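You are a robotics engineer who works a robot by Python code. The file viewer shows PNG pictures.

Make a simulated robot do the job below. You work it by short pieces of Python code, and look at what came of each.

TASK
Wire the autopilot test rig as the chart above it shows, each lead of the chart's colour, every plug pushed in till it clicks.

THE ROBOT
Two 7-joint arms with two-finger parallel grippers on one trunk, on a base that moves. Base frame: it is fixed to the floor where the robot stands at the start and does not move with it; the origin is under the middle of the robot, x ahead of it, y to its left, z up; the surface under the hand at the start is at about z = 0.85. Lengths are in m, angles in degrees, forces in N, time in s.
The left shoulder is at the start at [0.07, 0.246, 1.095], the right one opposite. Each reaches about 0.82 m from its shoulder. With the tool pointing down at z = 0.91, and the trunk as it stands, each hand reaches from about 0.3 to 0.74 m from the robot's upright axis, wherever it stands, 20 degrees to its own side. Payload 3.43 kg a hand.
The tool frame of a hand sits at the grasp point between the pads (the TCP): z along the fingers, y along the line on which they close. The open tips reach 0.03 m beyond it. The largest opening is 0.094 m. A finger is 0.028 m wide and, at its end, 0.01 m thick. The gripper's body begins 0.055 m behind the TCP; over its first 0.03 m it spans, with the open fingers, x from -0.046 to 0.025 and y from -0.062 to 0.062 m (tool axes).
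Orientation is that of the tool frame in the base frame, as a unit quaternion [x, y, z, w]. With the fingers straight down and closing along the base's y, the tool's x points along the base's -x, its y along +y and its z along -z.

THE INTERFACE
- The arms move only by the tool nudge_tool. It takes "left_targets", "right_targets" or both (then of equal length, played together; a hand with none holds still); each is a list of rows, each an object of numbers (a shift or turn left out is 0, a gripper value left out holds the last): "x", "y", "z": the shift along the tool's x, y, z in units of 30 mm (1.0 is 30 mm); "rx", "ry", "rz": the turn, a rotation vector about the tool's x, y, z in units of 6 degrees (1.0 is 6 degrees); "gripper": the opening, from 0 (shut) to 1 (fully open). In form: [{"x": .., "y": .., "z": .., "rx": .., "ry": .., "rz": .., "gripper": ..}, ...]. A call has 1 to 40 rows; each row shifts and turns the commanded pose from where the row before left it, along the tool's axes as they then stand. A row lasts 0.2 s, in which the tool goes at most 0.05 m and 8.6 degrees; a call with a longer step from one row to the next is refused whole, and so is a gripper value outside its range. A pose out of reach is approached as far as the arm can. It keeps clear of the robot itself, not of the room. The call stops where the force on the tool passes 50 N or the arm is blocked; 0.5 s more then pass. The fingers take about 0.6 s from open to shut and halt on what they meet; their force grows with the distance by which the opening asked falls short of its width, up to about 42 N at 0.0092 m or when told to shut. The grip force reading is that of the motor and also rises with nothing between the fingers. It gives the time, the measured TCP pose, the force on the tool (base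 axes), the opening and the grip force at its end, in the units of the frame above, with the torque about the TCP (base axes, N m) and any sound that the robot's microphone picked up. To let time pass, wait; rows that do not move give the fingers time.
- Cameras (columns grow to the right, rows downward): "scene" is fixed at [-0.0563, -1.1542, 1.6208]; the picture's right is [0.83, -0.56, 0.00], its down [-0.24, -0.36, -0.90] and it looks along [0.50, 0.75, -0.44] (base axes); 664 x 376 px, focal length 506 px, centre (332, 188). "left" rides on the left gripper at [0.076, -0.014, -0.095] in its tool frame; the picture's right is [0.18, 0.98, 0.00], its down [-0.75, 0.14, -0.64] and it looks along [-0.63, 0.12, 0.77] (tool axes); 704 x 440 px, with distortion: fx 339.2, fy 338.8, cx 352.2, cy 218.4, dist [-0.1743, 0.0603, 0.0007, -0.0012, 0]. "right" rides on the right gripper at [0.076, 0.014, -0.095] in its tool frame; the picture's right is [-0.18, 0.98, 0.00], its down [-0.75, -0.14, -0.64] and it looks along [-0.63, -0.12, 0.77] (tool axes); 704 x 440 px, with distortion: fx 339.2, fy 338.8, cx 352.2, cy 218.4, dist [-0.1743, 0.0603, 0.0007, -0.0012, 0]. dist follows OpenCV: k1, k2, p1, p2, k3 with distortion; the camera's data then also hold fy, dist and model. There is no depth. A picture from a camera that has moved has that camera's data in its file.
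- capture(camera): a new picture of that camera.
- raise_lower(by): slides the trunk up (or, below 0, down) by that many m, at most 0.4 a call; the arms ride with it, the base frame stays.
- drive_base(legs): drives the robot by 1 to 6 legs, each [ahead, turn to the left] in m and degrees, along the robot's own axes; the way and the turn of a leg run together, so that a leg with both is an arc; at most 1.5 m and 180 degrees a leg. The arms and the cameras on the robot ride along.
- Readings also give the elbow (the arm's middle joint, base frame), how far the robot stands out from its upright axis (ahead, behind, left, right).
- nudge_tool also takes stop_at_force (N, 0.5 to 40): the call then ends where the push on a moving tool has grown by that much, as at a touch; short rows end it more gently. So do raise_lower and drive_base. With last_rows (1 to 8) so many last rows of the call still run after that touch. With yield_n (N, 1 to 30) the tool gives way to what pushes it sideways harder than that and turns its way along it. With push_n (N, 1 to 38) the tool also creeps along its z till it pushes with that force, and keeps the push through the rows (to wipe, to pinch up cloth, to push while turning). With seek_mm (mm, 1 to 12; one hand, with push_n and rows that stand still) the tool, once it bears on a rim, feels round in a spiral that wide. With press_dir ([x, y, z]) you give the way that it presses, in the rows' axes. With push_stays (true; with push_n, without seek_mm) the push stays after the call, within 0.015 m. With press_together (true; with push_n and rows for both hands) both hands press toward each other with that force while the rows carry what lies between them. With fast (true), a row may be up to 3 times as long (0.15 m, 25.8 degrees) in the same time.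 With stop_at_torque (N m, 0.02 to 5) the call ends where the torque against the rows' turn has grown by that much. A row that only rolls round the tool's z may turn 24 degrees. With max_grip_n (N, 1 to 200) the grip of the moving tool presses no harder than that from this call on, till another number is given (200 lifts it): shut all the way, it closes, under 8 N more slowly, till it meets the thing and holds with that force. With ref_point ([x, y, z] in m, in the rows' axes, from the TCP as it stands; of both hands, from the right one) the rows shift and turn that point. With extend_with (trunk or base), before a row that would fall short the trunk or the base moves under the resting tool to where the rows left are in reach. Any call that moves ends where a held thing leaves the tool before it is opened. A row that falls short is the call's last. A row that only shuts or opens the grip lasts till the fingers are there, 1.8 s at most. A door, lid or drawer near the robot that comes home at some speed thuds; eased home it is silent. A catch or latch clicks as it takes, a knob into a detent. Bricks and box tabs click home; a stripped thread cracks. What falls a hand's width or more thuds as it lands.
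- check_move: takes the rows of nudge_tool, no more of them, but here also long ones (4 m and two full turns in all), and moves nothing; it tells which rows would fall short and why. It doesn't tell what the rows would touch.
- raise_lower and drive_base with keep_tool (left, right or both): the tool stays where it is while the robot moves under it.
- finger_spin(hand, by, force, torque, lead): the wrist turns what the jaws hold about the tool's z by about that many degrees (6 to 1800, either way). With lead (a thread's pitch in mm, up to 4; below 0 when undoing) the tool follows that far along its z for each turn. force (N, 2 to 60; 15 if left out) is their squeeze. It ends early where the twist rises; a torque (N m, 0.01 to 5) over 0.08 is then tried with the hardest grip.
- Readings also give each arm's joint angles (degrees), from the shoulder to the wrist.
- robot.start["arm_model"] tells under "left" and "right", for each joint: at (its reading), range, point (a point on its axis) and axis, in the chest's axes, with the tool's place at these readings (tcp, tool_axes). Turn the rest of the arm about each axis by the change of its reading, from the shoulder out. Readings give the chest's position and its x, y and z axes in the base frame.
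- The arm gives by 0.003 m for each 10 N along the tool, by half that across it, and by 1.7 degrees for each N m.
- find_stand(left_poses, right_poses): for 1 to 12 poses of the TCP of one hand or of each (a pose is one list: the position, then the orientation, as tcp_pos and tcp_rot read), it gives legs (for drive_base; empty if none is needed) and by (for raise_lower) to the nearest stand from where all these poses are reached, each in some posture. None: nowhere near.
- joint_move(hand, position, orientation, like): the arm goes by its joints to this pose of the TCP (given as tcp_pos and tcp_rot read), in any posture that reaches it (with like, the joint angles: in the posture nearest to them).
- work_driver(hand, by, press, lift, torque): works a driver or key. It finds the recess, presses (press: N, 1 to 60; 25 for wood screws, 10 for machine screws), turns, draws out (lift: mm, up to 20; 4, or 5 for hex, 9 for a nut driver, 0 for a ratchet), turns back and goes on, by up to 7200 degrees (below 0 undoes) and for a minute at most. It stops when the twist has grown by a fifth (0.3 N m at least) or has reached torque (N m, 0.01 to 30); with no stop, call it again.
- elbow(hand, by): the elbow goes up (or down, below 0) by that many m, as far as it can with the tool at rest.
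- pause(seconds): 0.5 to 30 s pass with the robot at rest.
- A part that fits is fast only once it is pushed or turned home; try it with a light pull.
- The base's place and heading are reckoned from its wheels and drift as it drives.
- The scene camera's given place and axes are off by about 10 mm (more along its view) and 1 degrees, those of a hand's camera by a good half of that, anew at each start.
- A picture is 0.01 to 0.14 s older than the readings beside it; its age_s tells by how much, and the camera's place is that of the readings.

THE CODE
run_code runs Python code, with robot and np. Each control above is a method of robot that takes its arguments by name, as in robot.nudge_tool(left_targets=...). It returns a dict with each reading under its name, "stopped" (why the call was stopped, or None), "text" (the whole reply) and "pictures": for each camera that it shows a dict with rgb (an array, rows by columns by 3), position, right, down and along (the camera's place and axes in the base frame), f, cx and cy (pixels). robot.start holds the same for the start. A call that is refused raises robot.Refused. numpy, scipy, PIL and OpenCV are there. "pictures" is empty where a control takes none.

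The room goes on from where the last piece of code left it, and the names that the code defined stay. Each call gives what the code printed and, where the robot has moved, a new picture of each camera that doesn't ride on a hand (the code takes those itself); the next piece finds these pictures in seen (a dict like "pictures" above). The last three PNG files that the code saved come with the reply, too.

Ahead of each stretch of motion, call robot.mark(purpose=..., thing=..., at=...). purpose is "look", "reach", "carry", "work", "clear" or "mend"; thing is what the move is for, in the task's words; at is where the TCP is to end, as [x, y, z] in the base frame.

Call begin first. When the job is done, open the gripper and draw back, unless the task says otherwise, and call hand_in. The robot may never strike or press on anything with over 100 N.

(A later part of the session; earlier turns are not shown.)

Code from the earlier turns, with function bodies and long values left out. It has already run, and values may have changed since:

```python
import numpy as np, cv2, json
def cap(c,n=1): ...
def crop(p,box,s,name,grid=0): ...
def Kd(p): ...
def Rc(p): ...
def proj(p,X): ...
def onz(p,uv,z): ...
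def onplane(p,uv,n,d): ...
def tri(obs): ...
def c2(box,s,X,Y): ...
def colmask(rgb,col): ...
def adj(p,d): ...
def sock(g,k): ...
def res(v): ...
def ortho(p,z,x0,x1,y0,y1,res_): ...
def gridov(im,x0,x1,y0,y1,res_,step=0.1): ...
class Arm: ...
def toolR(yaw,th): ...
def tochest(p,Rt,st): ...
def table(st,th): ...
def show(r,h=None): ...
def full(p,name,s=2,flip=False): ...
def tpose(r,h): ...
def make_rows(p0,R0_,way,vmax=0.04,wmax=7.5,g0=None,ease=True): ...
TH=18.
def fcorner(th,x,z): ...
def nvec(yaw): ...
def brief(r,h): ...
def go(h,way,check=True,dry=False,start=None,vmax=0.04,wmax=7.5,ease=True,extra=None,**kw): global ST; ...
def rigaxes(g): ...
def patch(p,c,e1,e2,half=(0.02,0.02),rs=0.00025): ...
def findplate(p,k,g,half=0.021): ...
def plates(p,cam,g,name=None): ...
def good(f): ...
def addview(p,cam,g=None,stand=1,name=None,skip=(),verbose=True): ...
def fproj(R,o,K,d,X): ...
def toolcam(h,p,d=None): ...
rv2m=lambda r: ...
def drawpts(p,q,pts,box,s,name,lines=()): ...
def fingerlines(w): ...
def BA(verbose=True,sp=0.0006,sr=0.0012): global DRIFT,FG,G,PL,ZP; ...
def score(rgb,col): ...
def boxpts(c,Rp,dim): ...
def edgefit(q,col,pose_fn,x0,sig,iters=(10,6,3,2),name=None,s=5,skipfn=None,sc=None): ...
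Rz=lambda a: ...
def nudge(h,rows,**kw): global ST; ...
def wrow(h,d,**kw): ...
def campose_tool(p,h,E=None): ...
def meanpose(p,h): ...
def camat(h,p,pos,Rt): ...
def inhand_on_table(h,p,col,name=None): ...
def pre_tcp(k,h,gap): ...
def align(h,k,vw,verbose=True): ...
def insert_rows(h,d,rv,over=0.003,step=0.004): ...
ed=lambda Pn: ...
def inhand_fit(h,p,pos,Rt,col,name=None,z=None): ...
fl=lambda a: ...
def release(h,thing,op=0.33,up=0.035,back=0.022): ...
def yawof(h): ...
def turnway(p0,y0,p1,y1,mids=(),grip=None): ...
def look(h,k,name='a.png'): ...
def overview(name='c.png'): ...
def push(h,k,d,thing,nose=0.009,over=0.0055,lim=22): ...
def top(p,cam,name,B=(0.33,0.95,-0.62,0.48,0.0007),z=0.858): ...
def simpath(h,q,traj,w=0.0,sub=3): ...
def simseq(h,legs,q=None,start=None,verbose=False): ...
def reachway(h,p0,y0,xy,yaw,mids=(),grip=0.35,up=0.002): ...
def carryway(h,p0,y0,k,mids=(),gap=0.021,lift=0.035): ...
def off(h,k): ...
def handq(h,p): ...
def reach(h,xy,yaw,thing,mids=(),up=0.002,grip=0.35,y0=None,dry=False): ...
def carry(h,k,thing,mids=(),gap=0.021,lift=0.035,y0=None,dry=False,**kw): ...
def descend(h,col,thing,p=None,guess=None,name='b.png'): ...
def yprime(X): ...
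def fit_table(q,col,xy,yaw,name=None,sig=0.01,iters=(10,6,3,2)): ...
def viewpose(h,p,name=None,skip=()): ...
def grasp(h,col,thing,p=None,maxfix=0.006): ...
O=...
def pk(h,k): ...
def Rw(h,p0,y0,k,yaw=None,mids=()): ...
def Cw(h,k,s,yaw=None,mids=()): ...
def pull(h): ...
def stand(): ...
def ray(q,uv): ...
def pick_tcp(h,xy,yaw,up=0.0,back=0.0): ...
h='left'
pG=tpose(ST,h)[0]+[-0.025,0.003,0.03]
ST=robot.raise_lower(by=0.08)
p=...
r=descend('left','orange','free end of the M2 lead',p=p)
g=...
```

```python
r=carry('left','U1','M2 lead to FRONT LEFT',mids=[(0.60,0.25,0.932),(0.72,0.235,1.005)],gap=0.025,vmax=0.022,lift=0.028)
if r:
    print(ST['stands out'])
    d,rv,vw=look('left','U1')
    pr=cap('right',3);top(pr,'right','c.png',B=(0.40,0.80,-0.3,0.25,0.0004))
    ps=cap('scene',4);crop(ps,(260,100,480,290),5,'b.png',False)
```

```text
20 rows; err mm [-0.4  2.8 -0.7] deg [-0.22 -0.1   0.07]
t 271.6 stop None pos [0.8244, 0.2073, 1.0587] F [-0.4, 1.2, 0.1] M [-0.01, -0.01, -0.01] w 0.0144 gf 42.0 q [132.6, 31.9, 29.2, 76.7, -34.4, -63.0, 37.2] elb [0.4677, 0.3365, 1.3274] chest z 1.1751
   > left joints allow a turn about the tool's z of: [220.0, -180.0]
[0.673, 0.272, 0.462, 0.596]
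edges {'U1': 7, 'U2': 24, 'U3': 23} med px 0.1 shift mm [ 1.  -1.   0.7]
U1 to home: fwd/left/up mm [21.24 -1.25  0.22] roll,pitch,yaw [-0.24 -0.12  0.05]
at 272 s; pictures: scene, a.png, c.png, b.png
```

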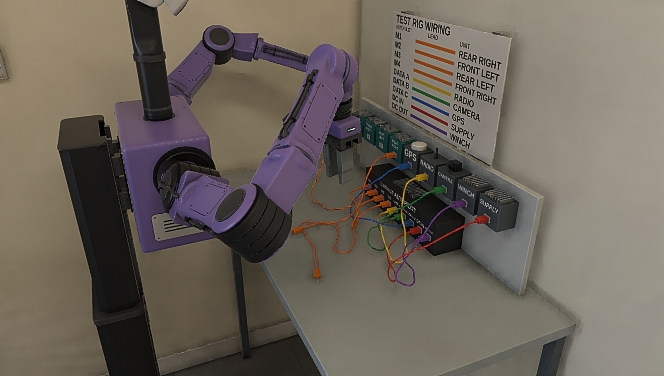

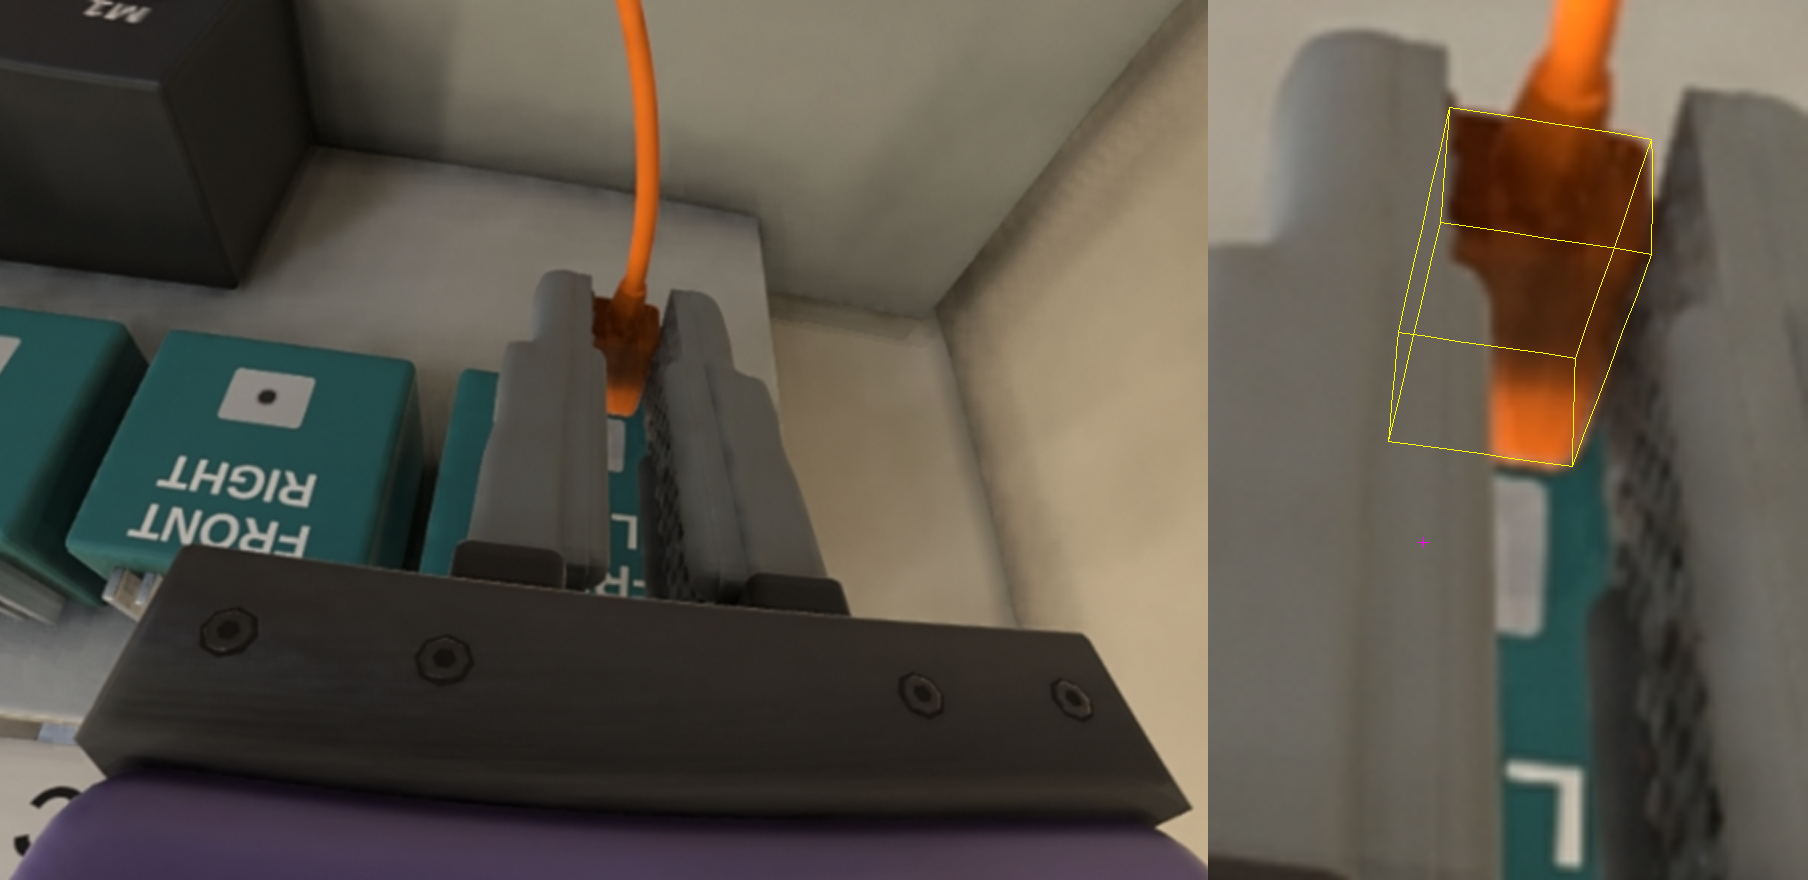

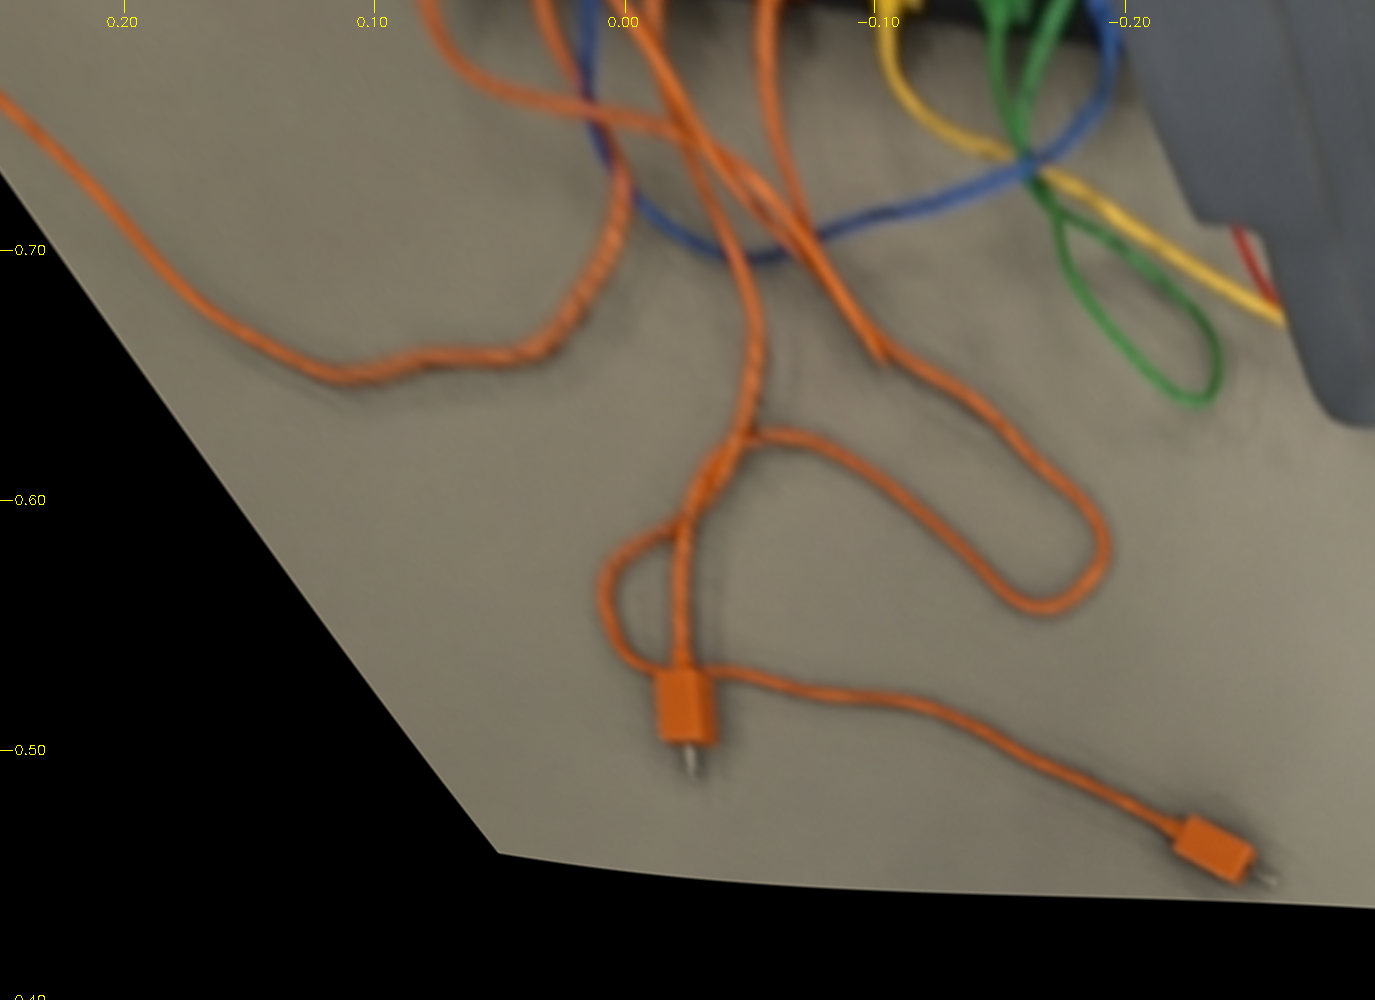

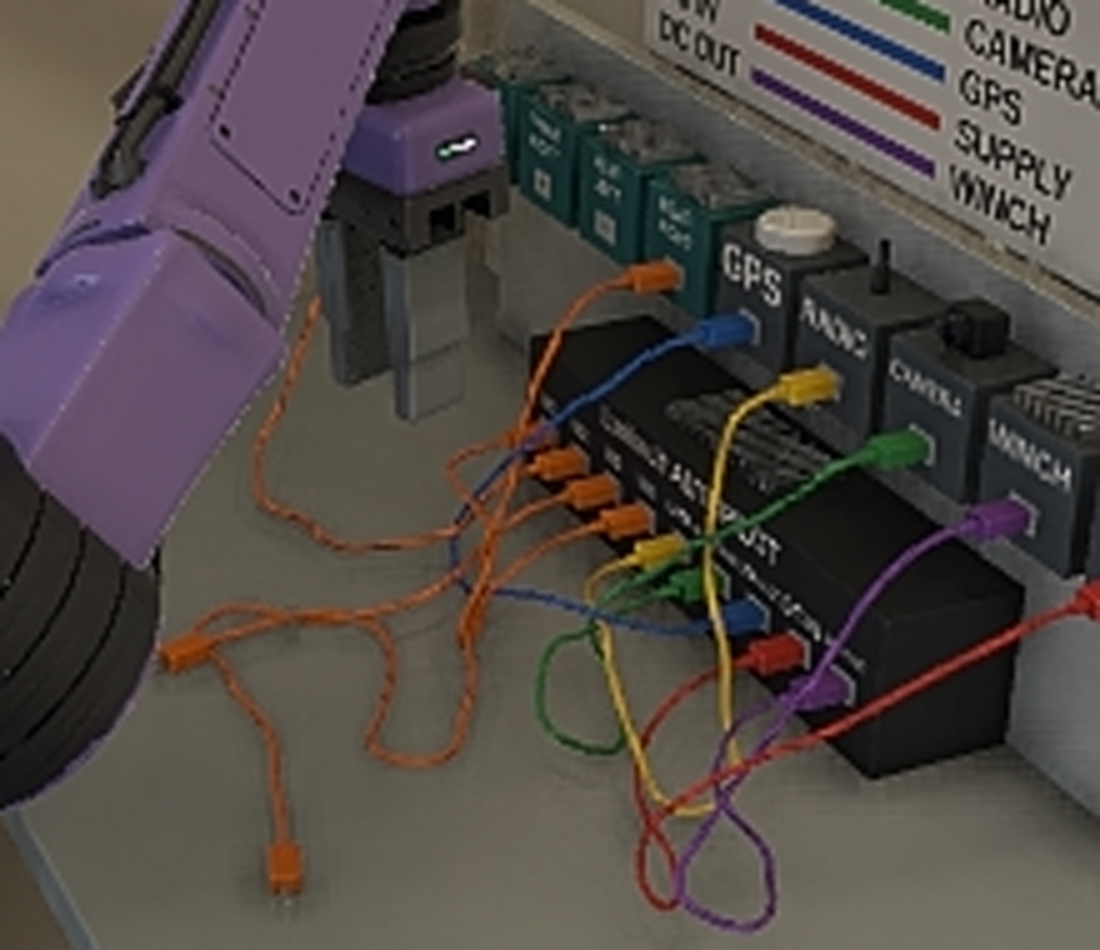

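```python
s=push('left','U1',d,'M2 lead into FRONT LEFT',nose=0.013)
print(s); d2,rv,vw=look('left','U1')
```

```text
t 274.7 stop None pos [0.8454, 0.2016, 1.0586] F [-13.9, -0.5, -3.4] M [0.02, 0.44, -0.03] w 0.0144 gf 42.0 q [126.6, 29.2, 32.8, 67.0, -31.1, -67.6, 35.0] elb [0.4828, 0.3168, 1.3081] chest z 1.175
   > left joints allow a turn about the tool's z of: [220.0, -170.0]
   > heard: snap
moved mm [21.6 -2.6 -0.1] wanted [21.2 -1.3  0.2]
t 276.1 stop None pos [0.8451, 0.203, 1.0585] F [2.0, -0.6, -0.7] M [0.06, -0.03, -0.02] w 0.0144 gf 41.9 q [128.3, 29.9, 31.9, 69.7, -32.7, -65.5, 35.8] elb [0.4786, 0.3237, 1.314] chest z 1.1734
   > left joints allow a turn about the tool's z of: [220.0, -180.0]
pull N 2.1 gave mm 0.5
True
edges {'U2': 24, 'U3': 12} med px 0.17 shift mm [ 1.3 -1.5  0.8]
U1 to home: fwd/left/up mm [ 0.22 -0.21 -0.18] roll,pitch,yaw [-0.25 -0.19  0.09]
at 276 s; pictures: scene, a.png
```

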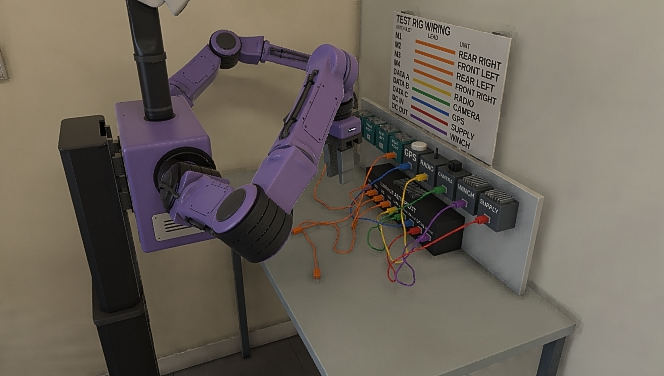

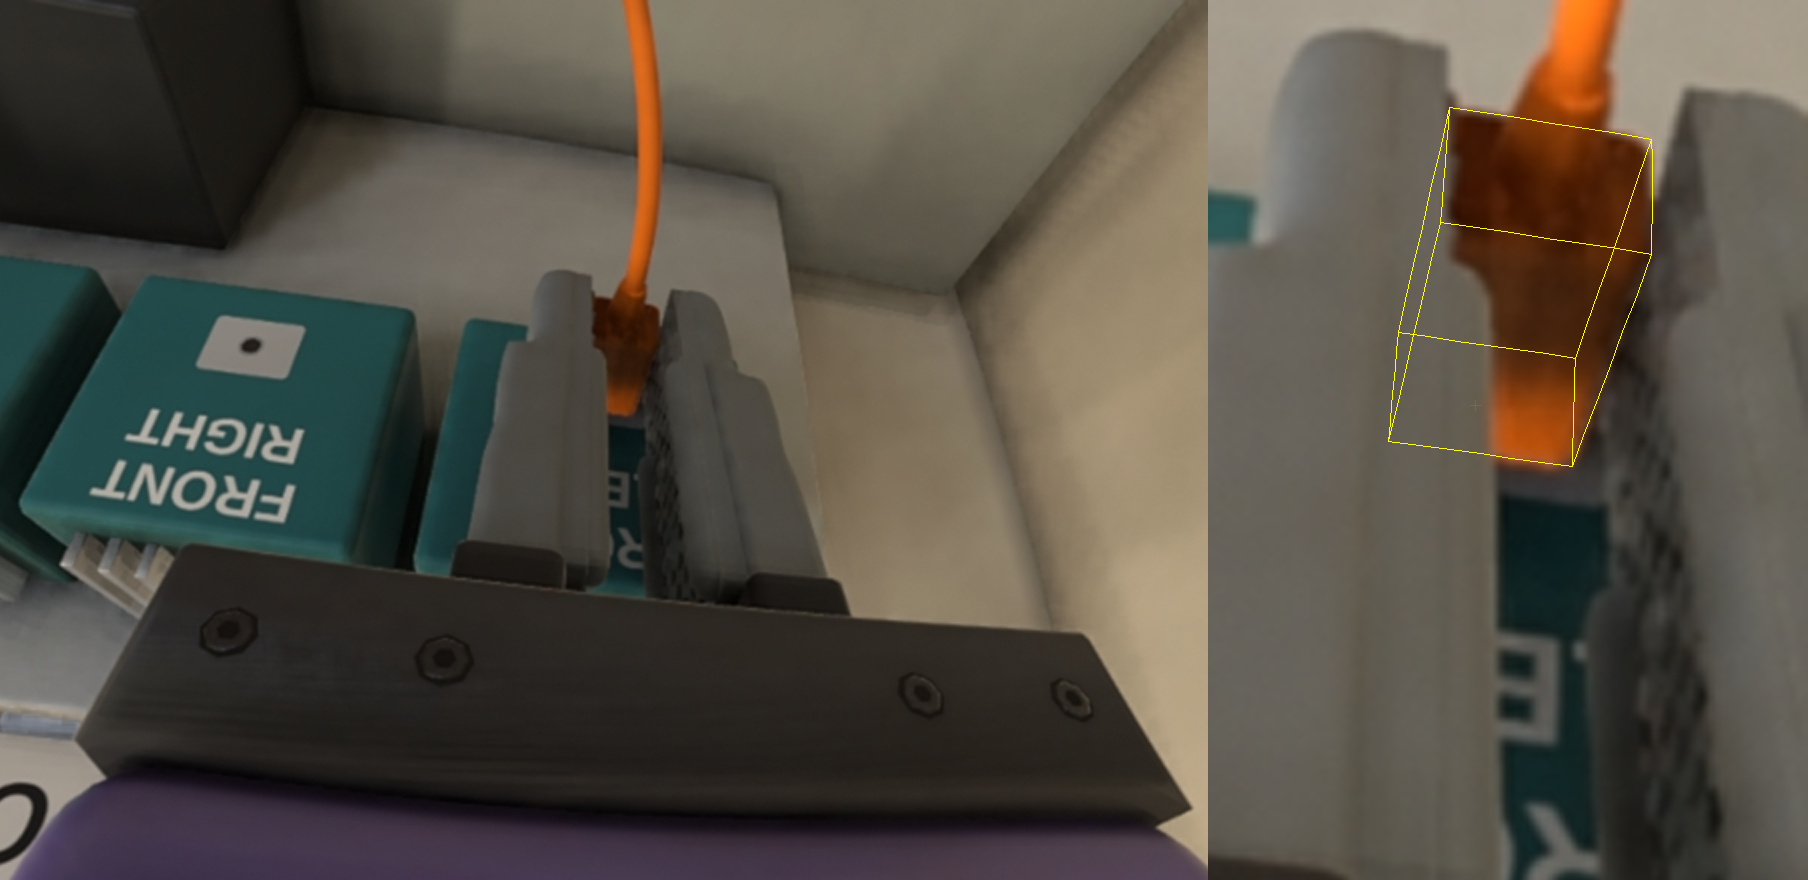

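```python
DZ=0
O['o2b']=(0.517,-0.022,-176)
pU=tpose(ST,h)[0]+[-0.025,0.003,0.03]
print(ST['left_joint angles'])
for mids in([(0.64,0.12,1.06)],[(0.72,0.10,1.08)],[(0.70,0.05,1.08)],[(0.74,0.09,1.085),(0.62,0.0,1.03)]):
    print(mids)
    simseq(h,[Rw(h,pU,-8,'o2b',-176,mids),Cw(h,'o2b','U2',-176,[(0.6,0.02,1.0),(0.72,0.11,1.06)])])
for m1,y1,m2,y2 in[((0.74,0.10,1.085),-25,(0.62,0.0,1.04),-90),((0.74,0.10,1.085),-70,(0.62,0.0,1.04),-140),((0.72,0.06,1.09),-15,(0.60,-0.02,1.03),-70)]:
    way=[(pU,toolR(-8,TH)),(np.array(m1),toolR(y1,TH)),(np.array(m2),toolR(y2,TH)),(pick_tcp(h,O['o2b'][:2],-176,0.04,0.003),toolR(-176,TH))]
    print(m1,y1,m2,y2,end=' ');simseq(h,[('o2b',way)])
```

```text
[128.3, 29.9, 31.9, 69.7, -32.7, -65.5, 35.8]
[(0.64, 0.12, 1.06)]
o2b      25 end [101.  24.  61. 103. -43. -78. -79.] err 0.2 margin [ 30.  47.  85.  31. 121.  82.  93.] elbow y max 0.468 z min 0.039
U2       25 end [132.  20.  29.  76. -29. -61.  43.] err 0.2 margin [ 30.  43.  85.  36. 123.  84.  95.] elbow y max 0.428 z min 0.051
[(0.72, 0.1, 1.08)]
o2b      25 end [ 99.  25.  63. 103. -45. -80. -77.] err 0.1 margin [ 36.  48.  82.  38. 119.  80.  95.] elbow y max 0.425 z min 0.029
U2       25 end [130.  23.  34.  76. -34. -64.  47.] err 0.2 margin [ 32.  46.  83.  36. 122.  82.  97.] elbow y max 0.436 z min 0.042
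[(0.7, 0.05, 1.08)]
o2b      25 end [ 98.  26.  64. 103. -45. -81. -76.] err 0.1 margin [ 38.  49.  81.  39. 119.  79.  96.] elbow y max 0.404 z min 0.025
U2       25 end [129.  24.  36.  76. -36. -65.  48.] err 0.2 margin [ 34.  47.  82.  36. 121.  81.  98.] elbow y max 0.439 z min 0.038
[(0.74, 0.09, 1.085), (0.62, 0.0, 1.03)]
o2b      25 end [ 98.  26.  64. 103. -45. -81. -77.] err 0.1 margin [ 38.  49.  81.  39. 119.  79.  95.] elbow y max 0.407 z min 0.026
U2       25 end [130.  24.  36.  76. -36. -65.  48.] err 0.2 margin [ 33.  47.  82.  36. 122.  82.  98.] elbow y max 0.438 z min 0.038
(0.74, 0.1, 1.085) -25 (0.62, 0.0, 1.04) -90 o2b      26 end [102.  27.  66. 105. -40. -85. -75.] err 0.2 margin [ 28.  50.  81.  35. 124.  79.  97.] elbow y max 0.398 z min 0.045
(0.74, 0.1, 1.085) -70 (0.62, 0.0, 1.04) -140 o2b      25 end [102.  27.  66. 105. -40. -85. -75.] err 0.2 margin [ 33.  50.  80.  39. 124.  75.  97.] elbow y max 0.419 z min 0.046
(0.72, 0.06, 1.09) -15 (0.6, -0.02, 1.03) -70 o2b      29 end [102.  27.  66. 105. -40. -85. -75.] err 0.2 margin [ 25.  45.  81.  29. 118.  79.  97.] elbow y max 0.392 z min 0.045
at 276 s; pictures: none, as the robot has not moved
```

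```python
release('left','M2 lead at FRONT LEFT',up=0.03,back=0.025)
r=reach('left',O['o2b'][:2],-176,'free end of the M4 lead',mids=[(0.69,0.06,1.075)],up=0.04,grip=0.35)
if r:
    print(ST['stands out'])
    p=cap(h,5);full(p,'a.png');q=handq(h,p)
    x,e,n_,im=fit_table(q,'orange',O['o2b'][:2],-176,'b.png',iters=(6,3,2));print(x,e,n_)
    pr=cap('right',5);ps=cap('scene',6);crop(ps,(275,205,335,250),18,'c.png',False)
```

```text
t 277.7 stop None pos [0.8186, 0.207, 1.0896] F [0.1, 0.3, 0.1] M [0.02, -0.01, -0.06] w 0.0307 gf 0.1 q [135.9, 32.2, 29.8, 76.9, -32.4, -67.3, 38.4] elb [0.455, 0.3372, 1.3366] chest z 1.1746
   > left joints allow a turn about the tool's z of: [230.0, -180.0]
24 rows; err mm [-0.4  1.6  2. ] deg [ 0.37  0.32 -0.12]
t 283.3 stop None pos [0.5336, -0.0192, 0.927] F [0.2, -0.2, -0.2] M [0.02, 0.0, 0.0] w 0.0318 gf 0.2 q [103.0, 26.2, 64.9, 104.3, -39.1, -84.5, -76.0] elb [0.5208, 0.2922, 1.2253] chest z 1.1747
   > left joints allow a turn about the tool's z of: [140.0, -250.0]
[0.522, 0.272, 0.42, 0.597]
[   0.5182   -0.0244 -177.7049] 0.2110918740431343 41
at 283 s; pictures: scene, a.png, b.png, c.png
```

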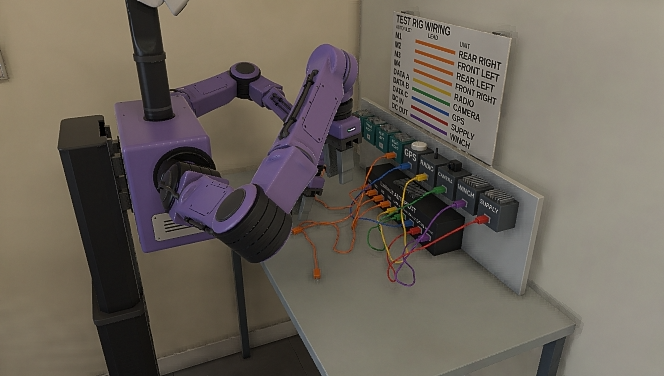

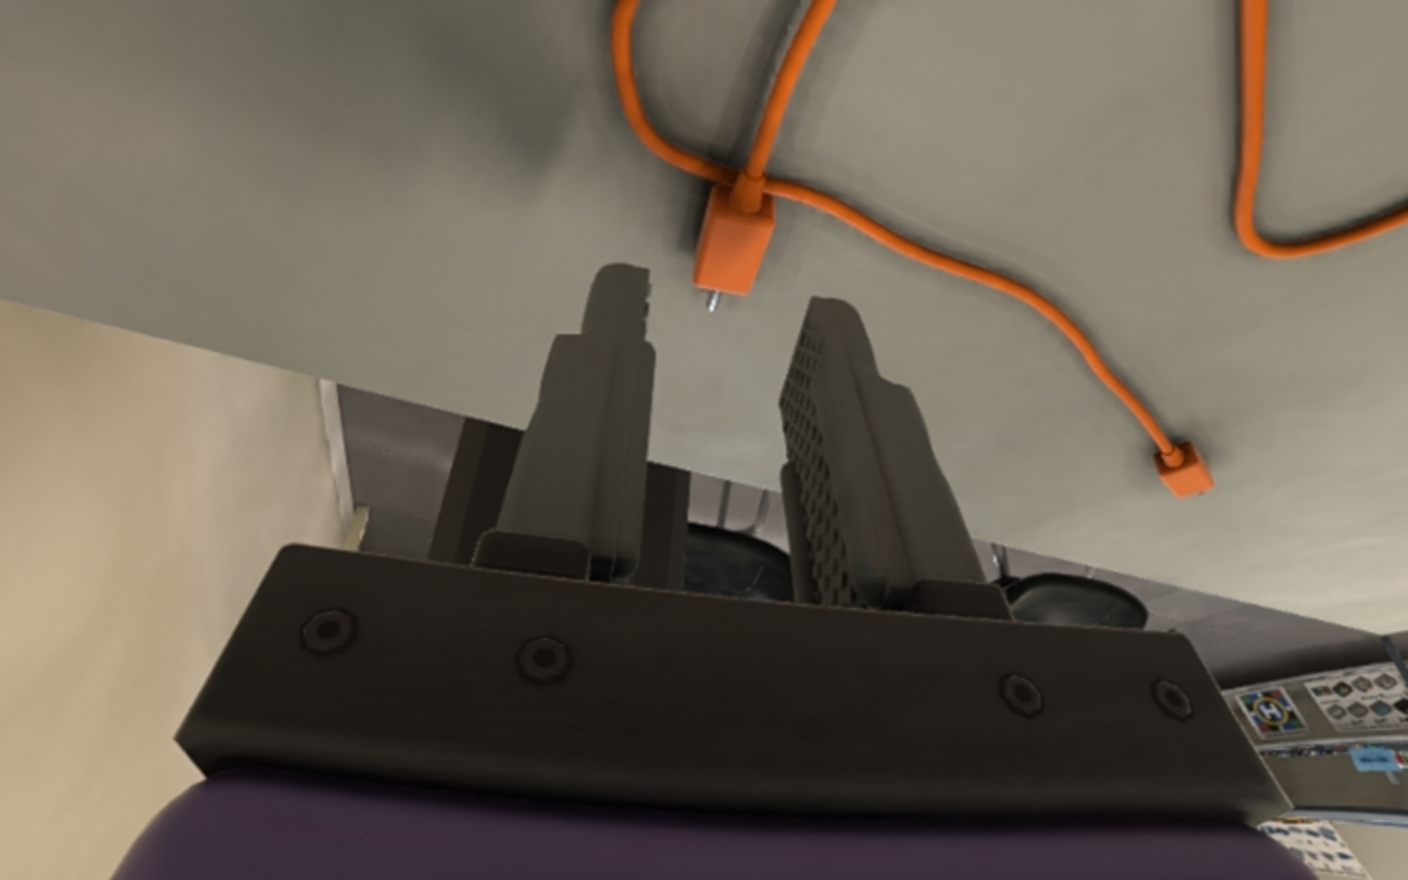

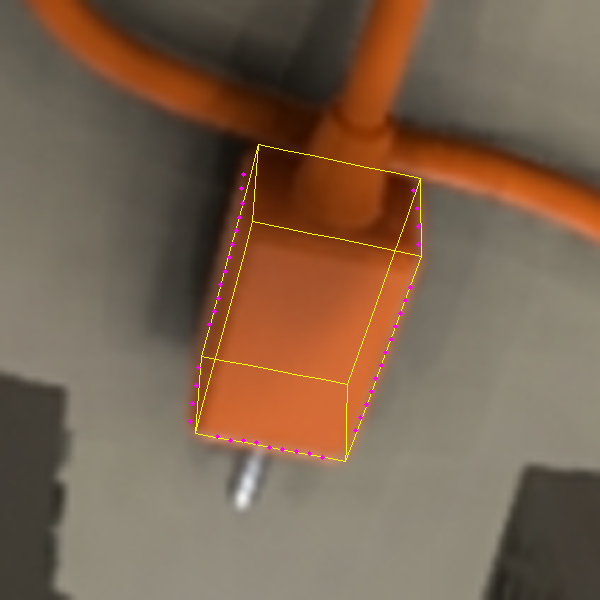

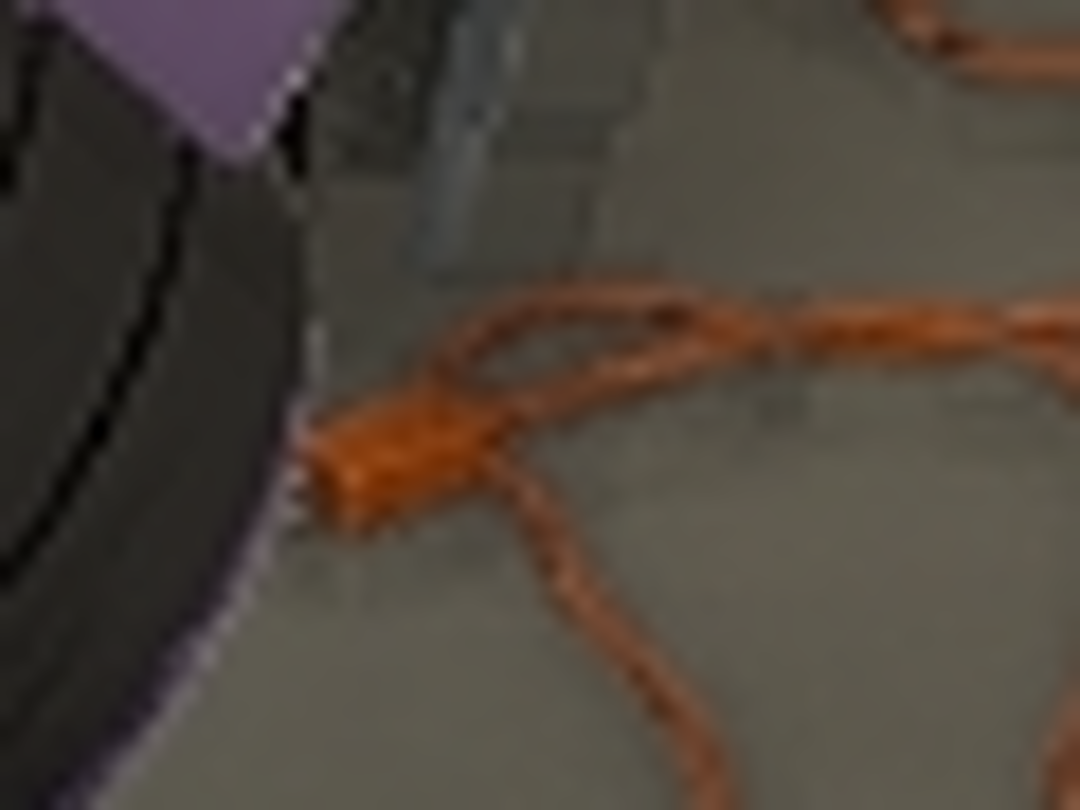

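```python
O['o1a']=tuple(fit_table(handq('right',pr),'orange',(0.461,-0.236),-117,None,iters=(4,3,2))[0]);print(O['o1a'])
yw=x[2];xy=x[:2]
robot.mark(purpose='reach',thing='free end of the M4 lead',at=fl(pick_tcp(h,xy,yw)))
r=go(h,[(pick_tcp(h,xy,yw,0.016,-0.009),toolR(yw,TH)),(pick_tcp(h,xy,yw,0.0005,-0.010),toolR(yw,TH)),(pick_tcp(h,xy,yw,0.0002,-0.0005),toolR(yw,TH))],vmax=0.011)
p=cap(h,4);full(p,'a.png');crop(p,(300,110,430,230),8,'c.png',False)
```

```text
(np.float64(0.4596191095655851), np.float64(-0.23680436838418908), np.float64(-117.04722804635226))
6 rows; err mm [-0.6 -1.1 -1.9] deg [-0.24  0.07 -0.17]
t 285.0 stop None pos [0.5311, -0.0249, 0.8833] F [-1.6, -0.3, 4.0] M [-0.1, 0.03, -0.06] w 0.0318 gf 0.1 q [97.7, 24.3, 63.8, 102.1, -45.1, -80.9, -78.6] elb [0.5293, 0.2796, 1.1995] chest z 1.1748
   > left joints allow a turn about the tool's z of: [140.0, -260.0]
at 285 s; pictures: scene, a.png, c.png
```

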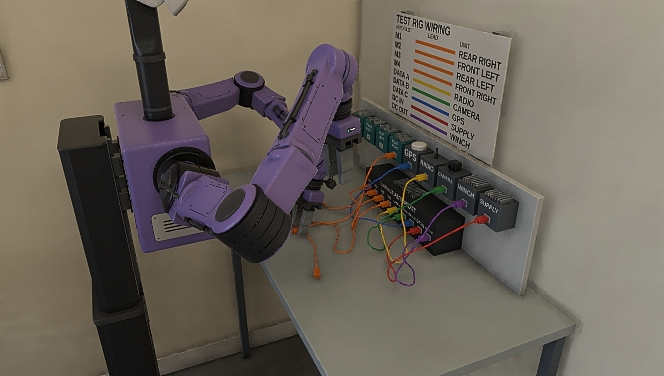

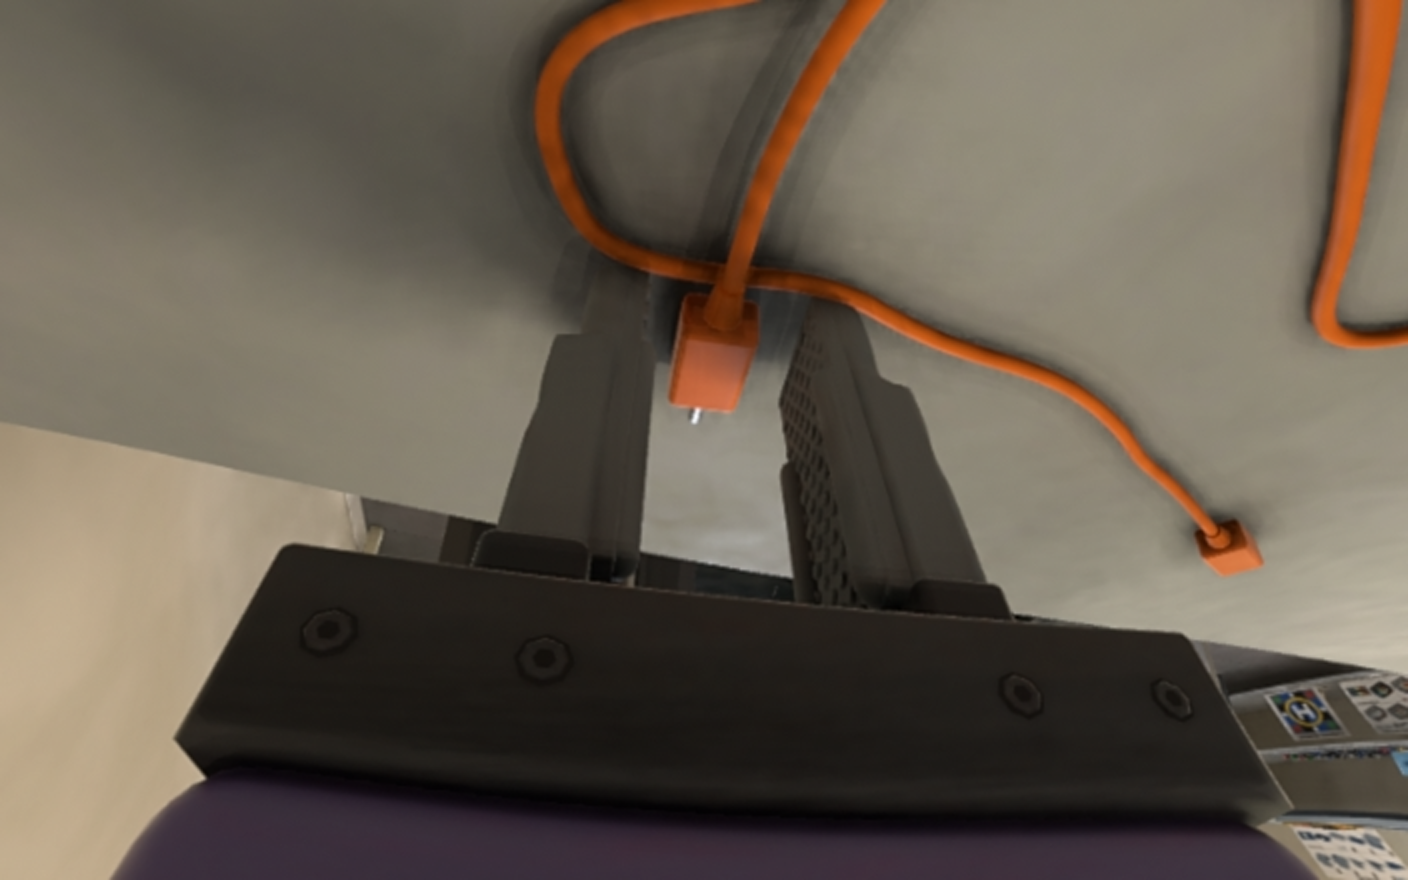

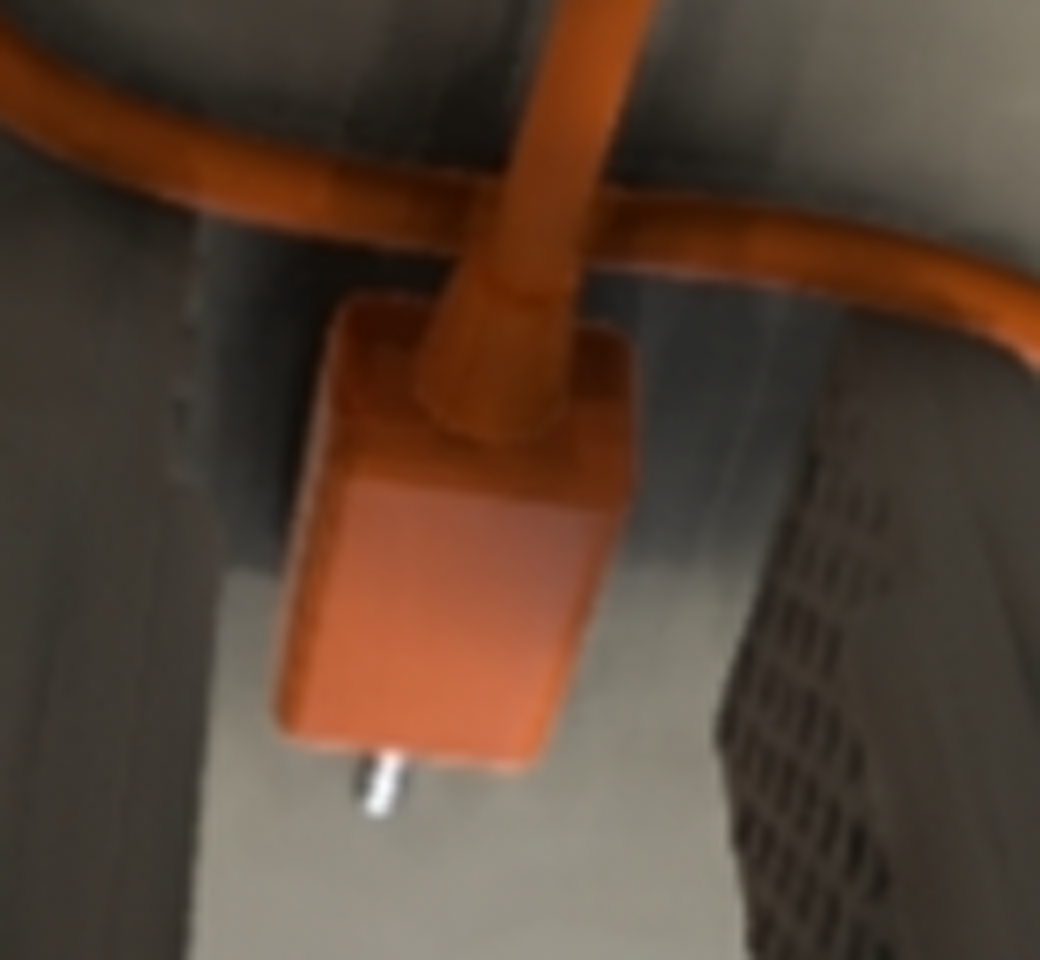

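```python
g=grasp('left','orange','free end of the M4 lead',p=p)
if g is not None: full(g,'a.png')
O['o2b']=(x[0],x[1],x[2])
for mids in([(0.60,0.02,0.985),(0.72,0.11,1.05)],[(0.59,0.0,0.985),(0.70,0.09,1.045)]):
    simseq(h,[Cw(h,'o2b','U2',x[2],mids)])
```

```text
plug [   0.52     -0.0247 -176.3454] res 0.28 49 fix mm [2.5 0.9 1.4] dyaw 1.5
t 286.0 stop None pos [0.5354, -0.0232, 0.885] F [0.0, 0.2, 0.1] M [-0.01, -0.02, -0.01] w 0.015 gf 41.8 q [97.8, 24.5, 63.8, 101.7, -44.8, -81.2, -79.1] elb [0.528, 0.2821, 1.1978] chest z 1.174
   > left joints allow a turn about the tool's z of: [140.0, -260.0]
in hand (fwd,left,up) mm [ 16.3   1.1 -25.6] rot [-0.32  0.02  1.29] L,W [25.6 12.7] res 0.24 31
U2       25 end [130.  24.  35.  77. -36. -64.  48.] err 0.2 margin [ 33.  47.  82.  37. 121.  81.  96.] elbow y max 0.438 z min 0.038
U2       25 end [131.  23.  34.  77. -34. -63.  47.] err 0.2 margin [ 32.  46.  82.  38. 122.  81.  96.] elbow y max 0.429 z min 0.038
at 286 s; pictures: scene, b.png, a.png
```

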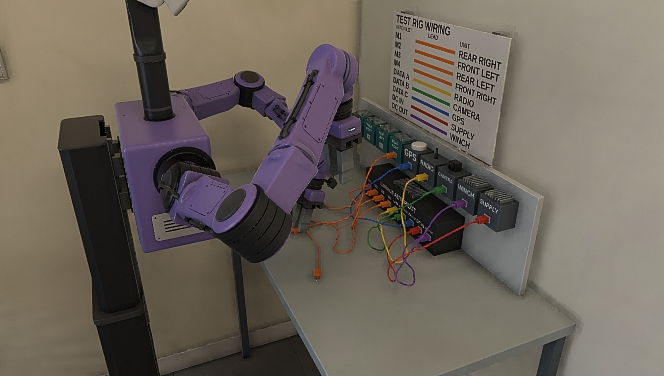

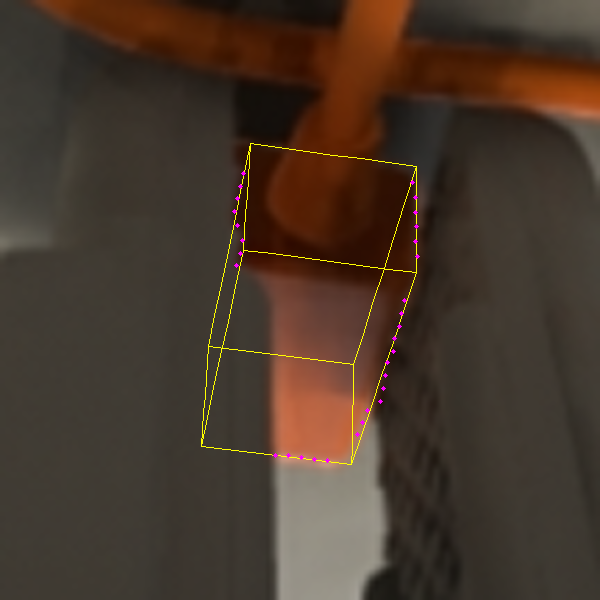

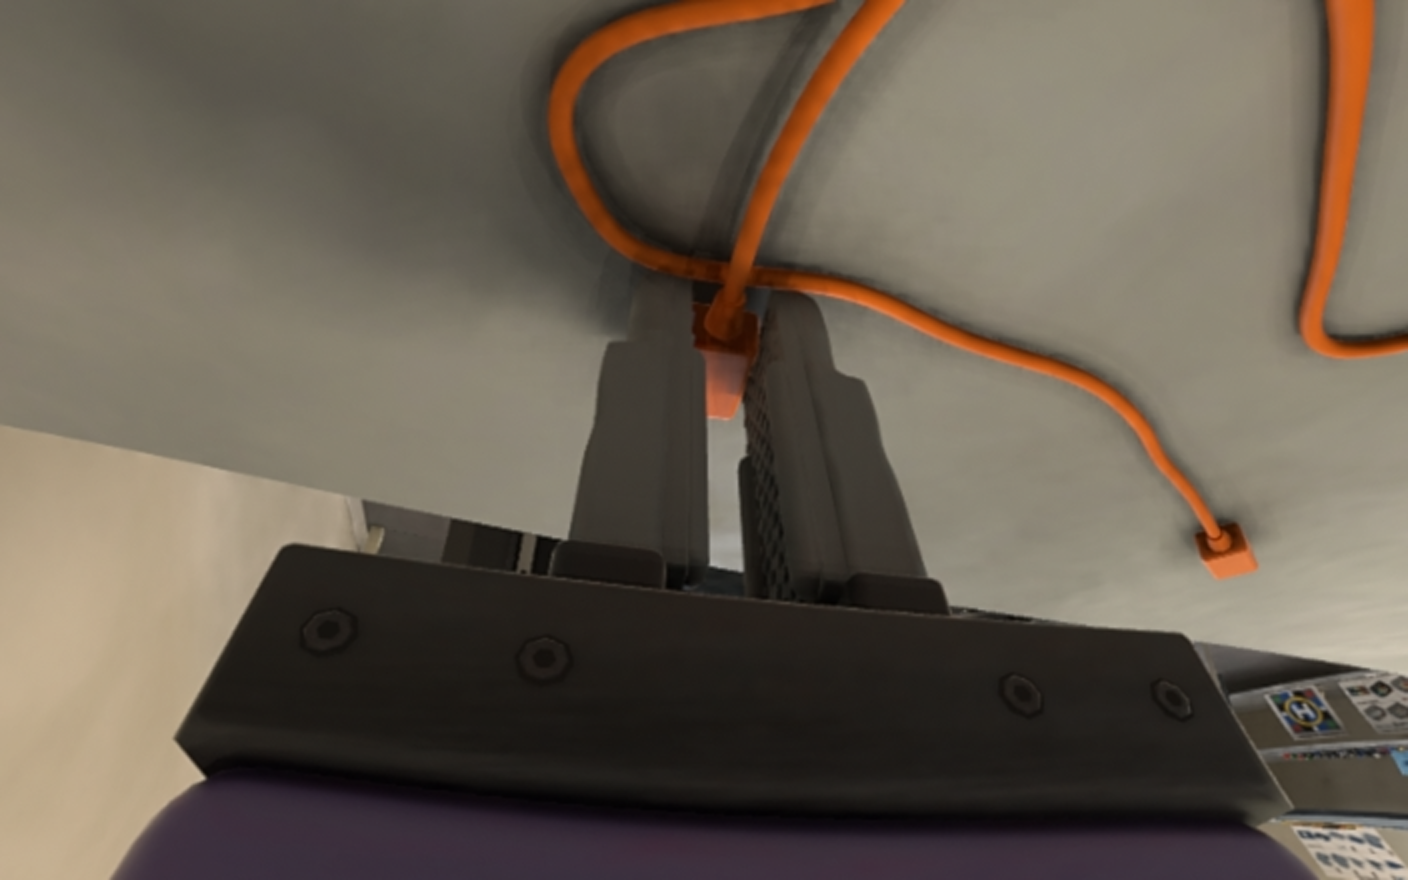

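```python
r=carry('left','U2','M4 lead to FRONT RIGHT',mids=[(0.58,0.0,0.995),(0.70,0.085,1.048)],gap=0.025,vmax=0.025,lift=0.04,y0=yawof(h) if yawof(h)<0 else yawof(h)-360)
if r:
    print(ST['stands out'])
    d,rv,vw=look('left','U2')
    pr=cap('right',3);top(pr,'right','c.png',B=(0.40,0.80,-0.3,0.25,0.0004))
    ps=cap('scene',4);crop(ps,(260,100,480,290),5,'b.png',False)
```

```text
26 rows; err mm [-1.1 -0.7  1.1] deg [-0.15 -0.33  0.2 ]
t 291.9 stop None pos [0.8102, 0.1209, 1.0604] F [-0.5, 0.0, -0.2] M [0.0, 0.02, -0.04] w 0.015 gf 42.0 q [131.3, 24.0, 33.9, 78.5, -35.9, -63.0, 48.2] elb [0.4752, 0.2951, 1.3374] chest z 1.1743
   > left joints allow a turn about the tool's z of: [240.0, -170.0]
[0.671, 0.272, 0.426, 0.596]
edges {'M1': 13, 'M2': 8, 'U1': 7, 'U2': 8, 'U3': 24, 'U4': 10} med px 0.12 shift mm [ 1.2 -0.2  1.3]
U2 to home: fwd/left/up mm [21.47  1.27 -2.55] roll,pitch,yaw [-0.15 -0.13  0.27]
at 292 s; pictures: scene, a.png, c.png, b.png
```

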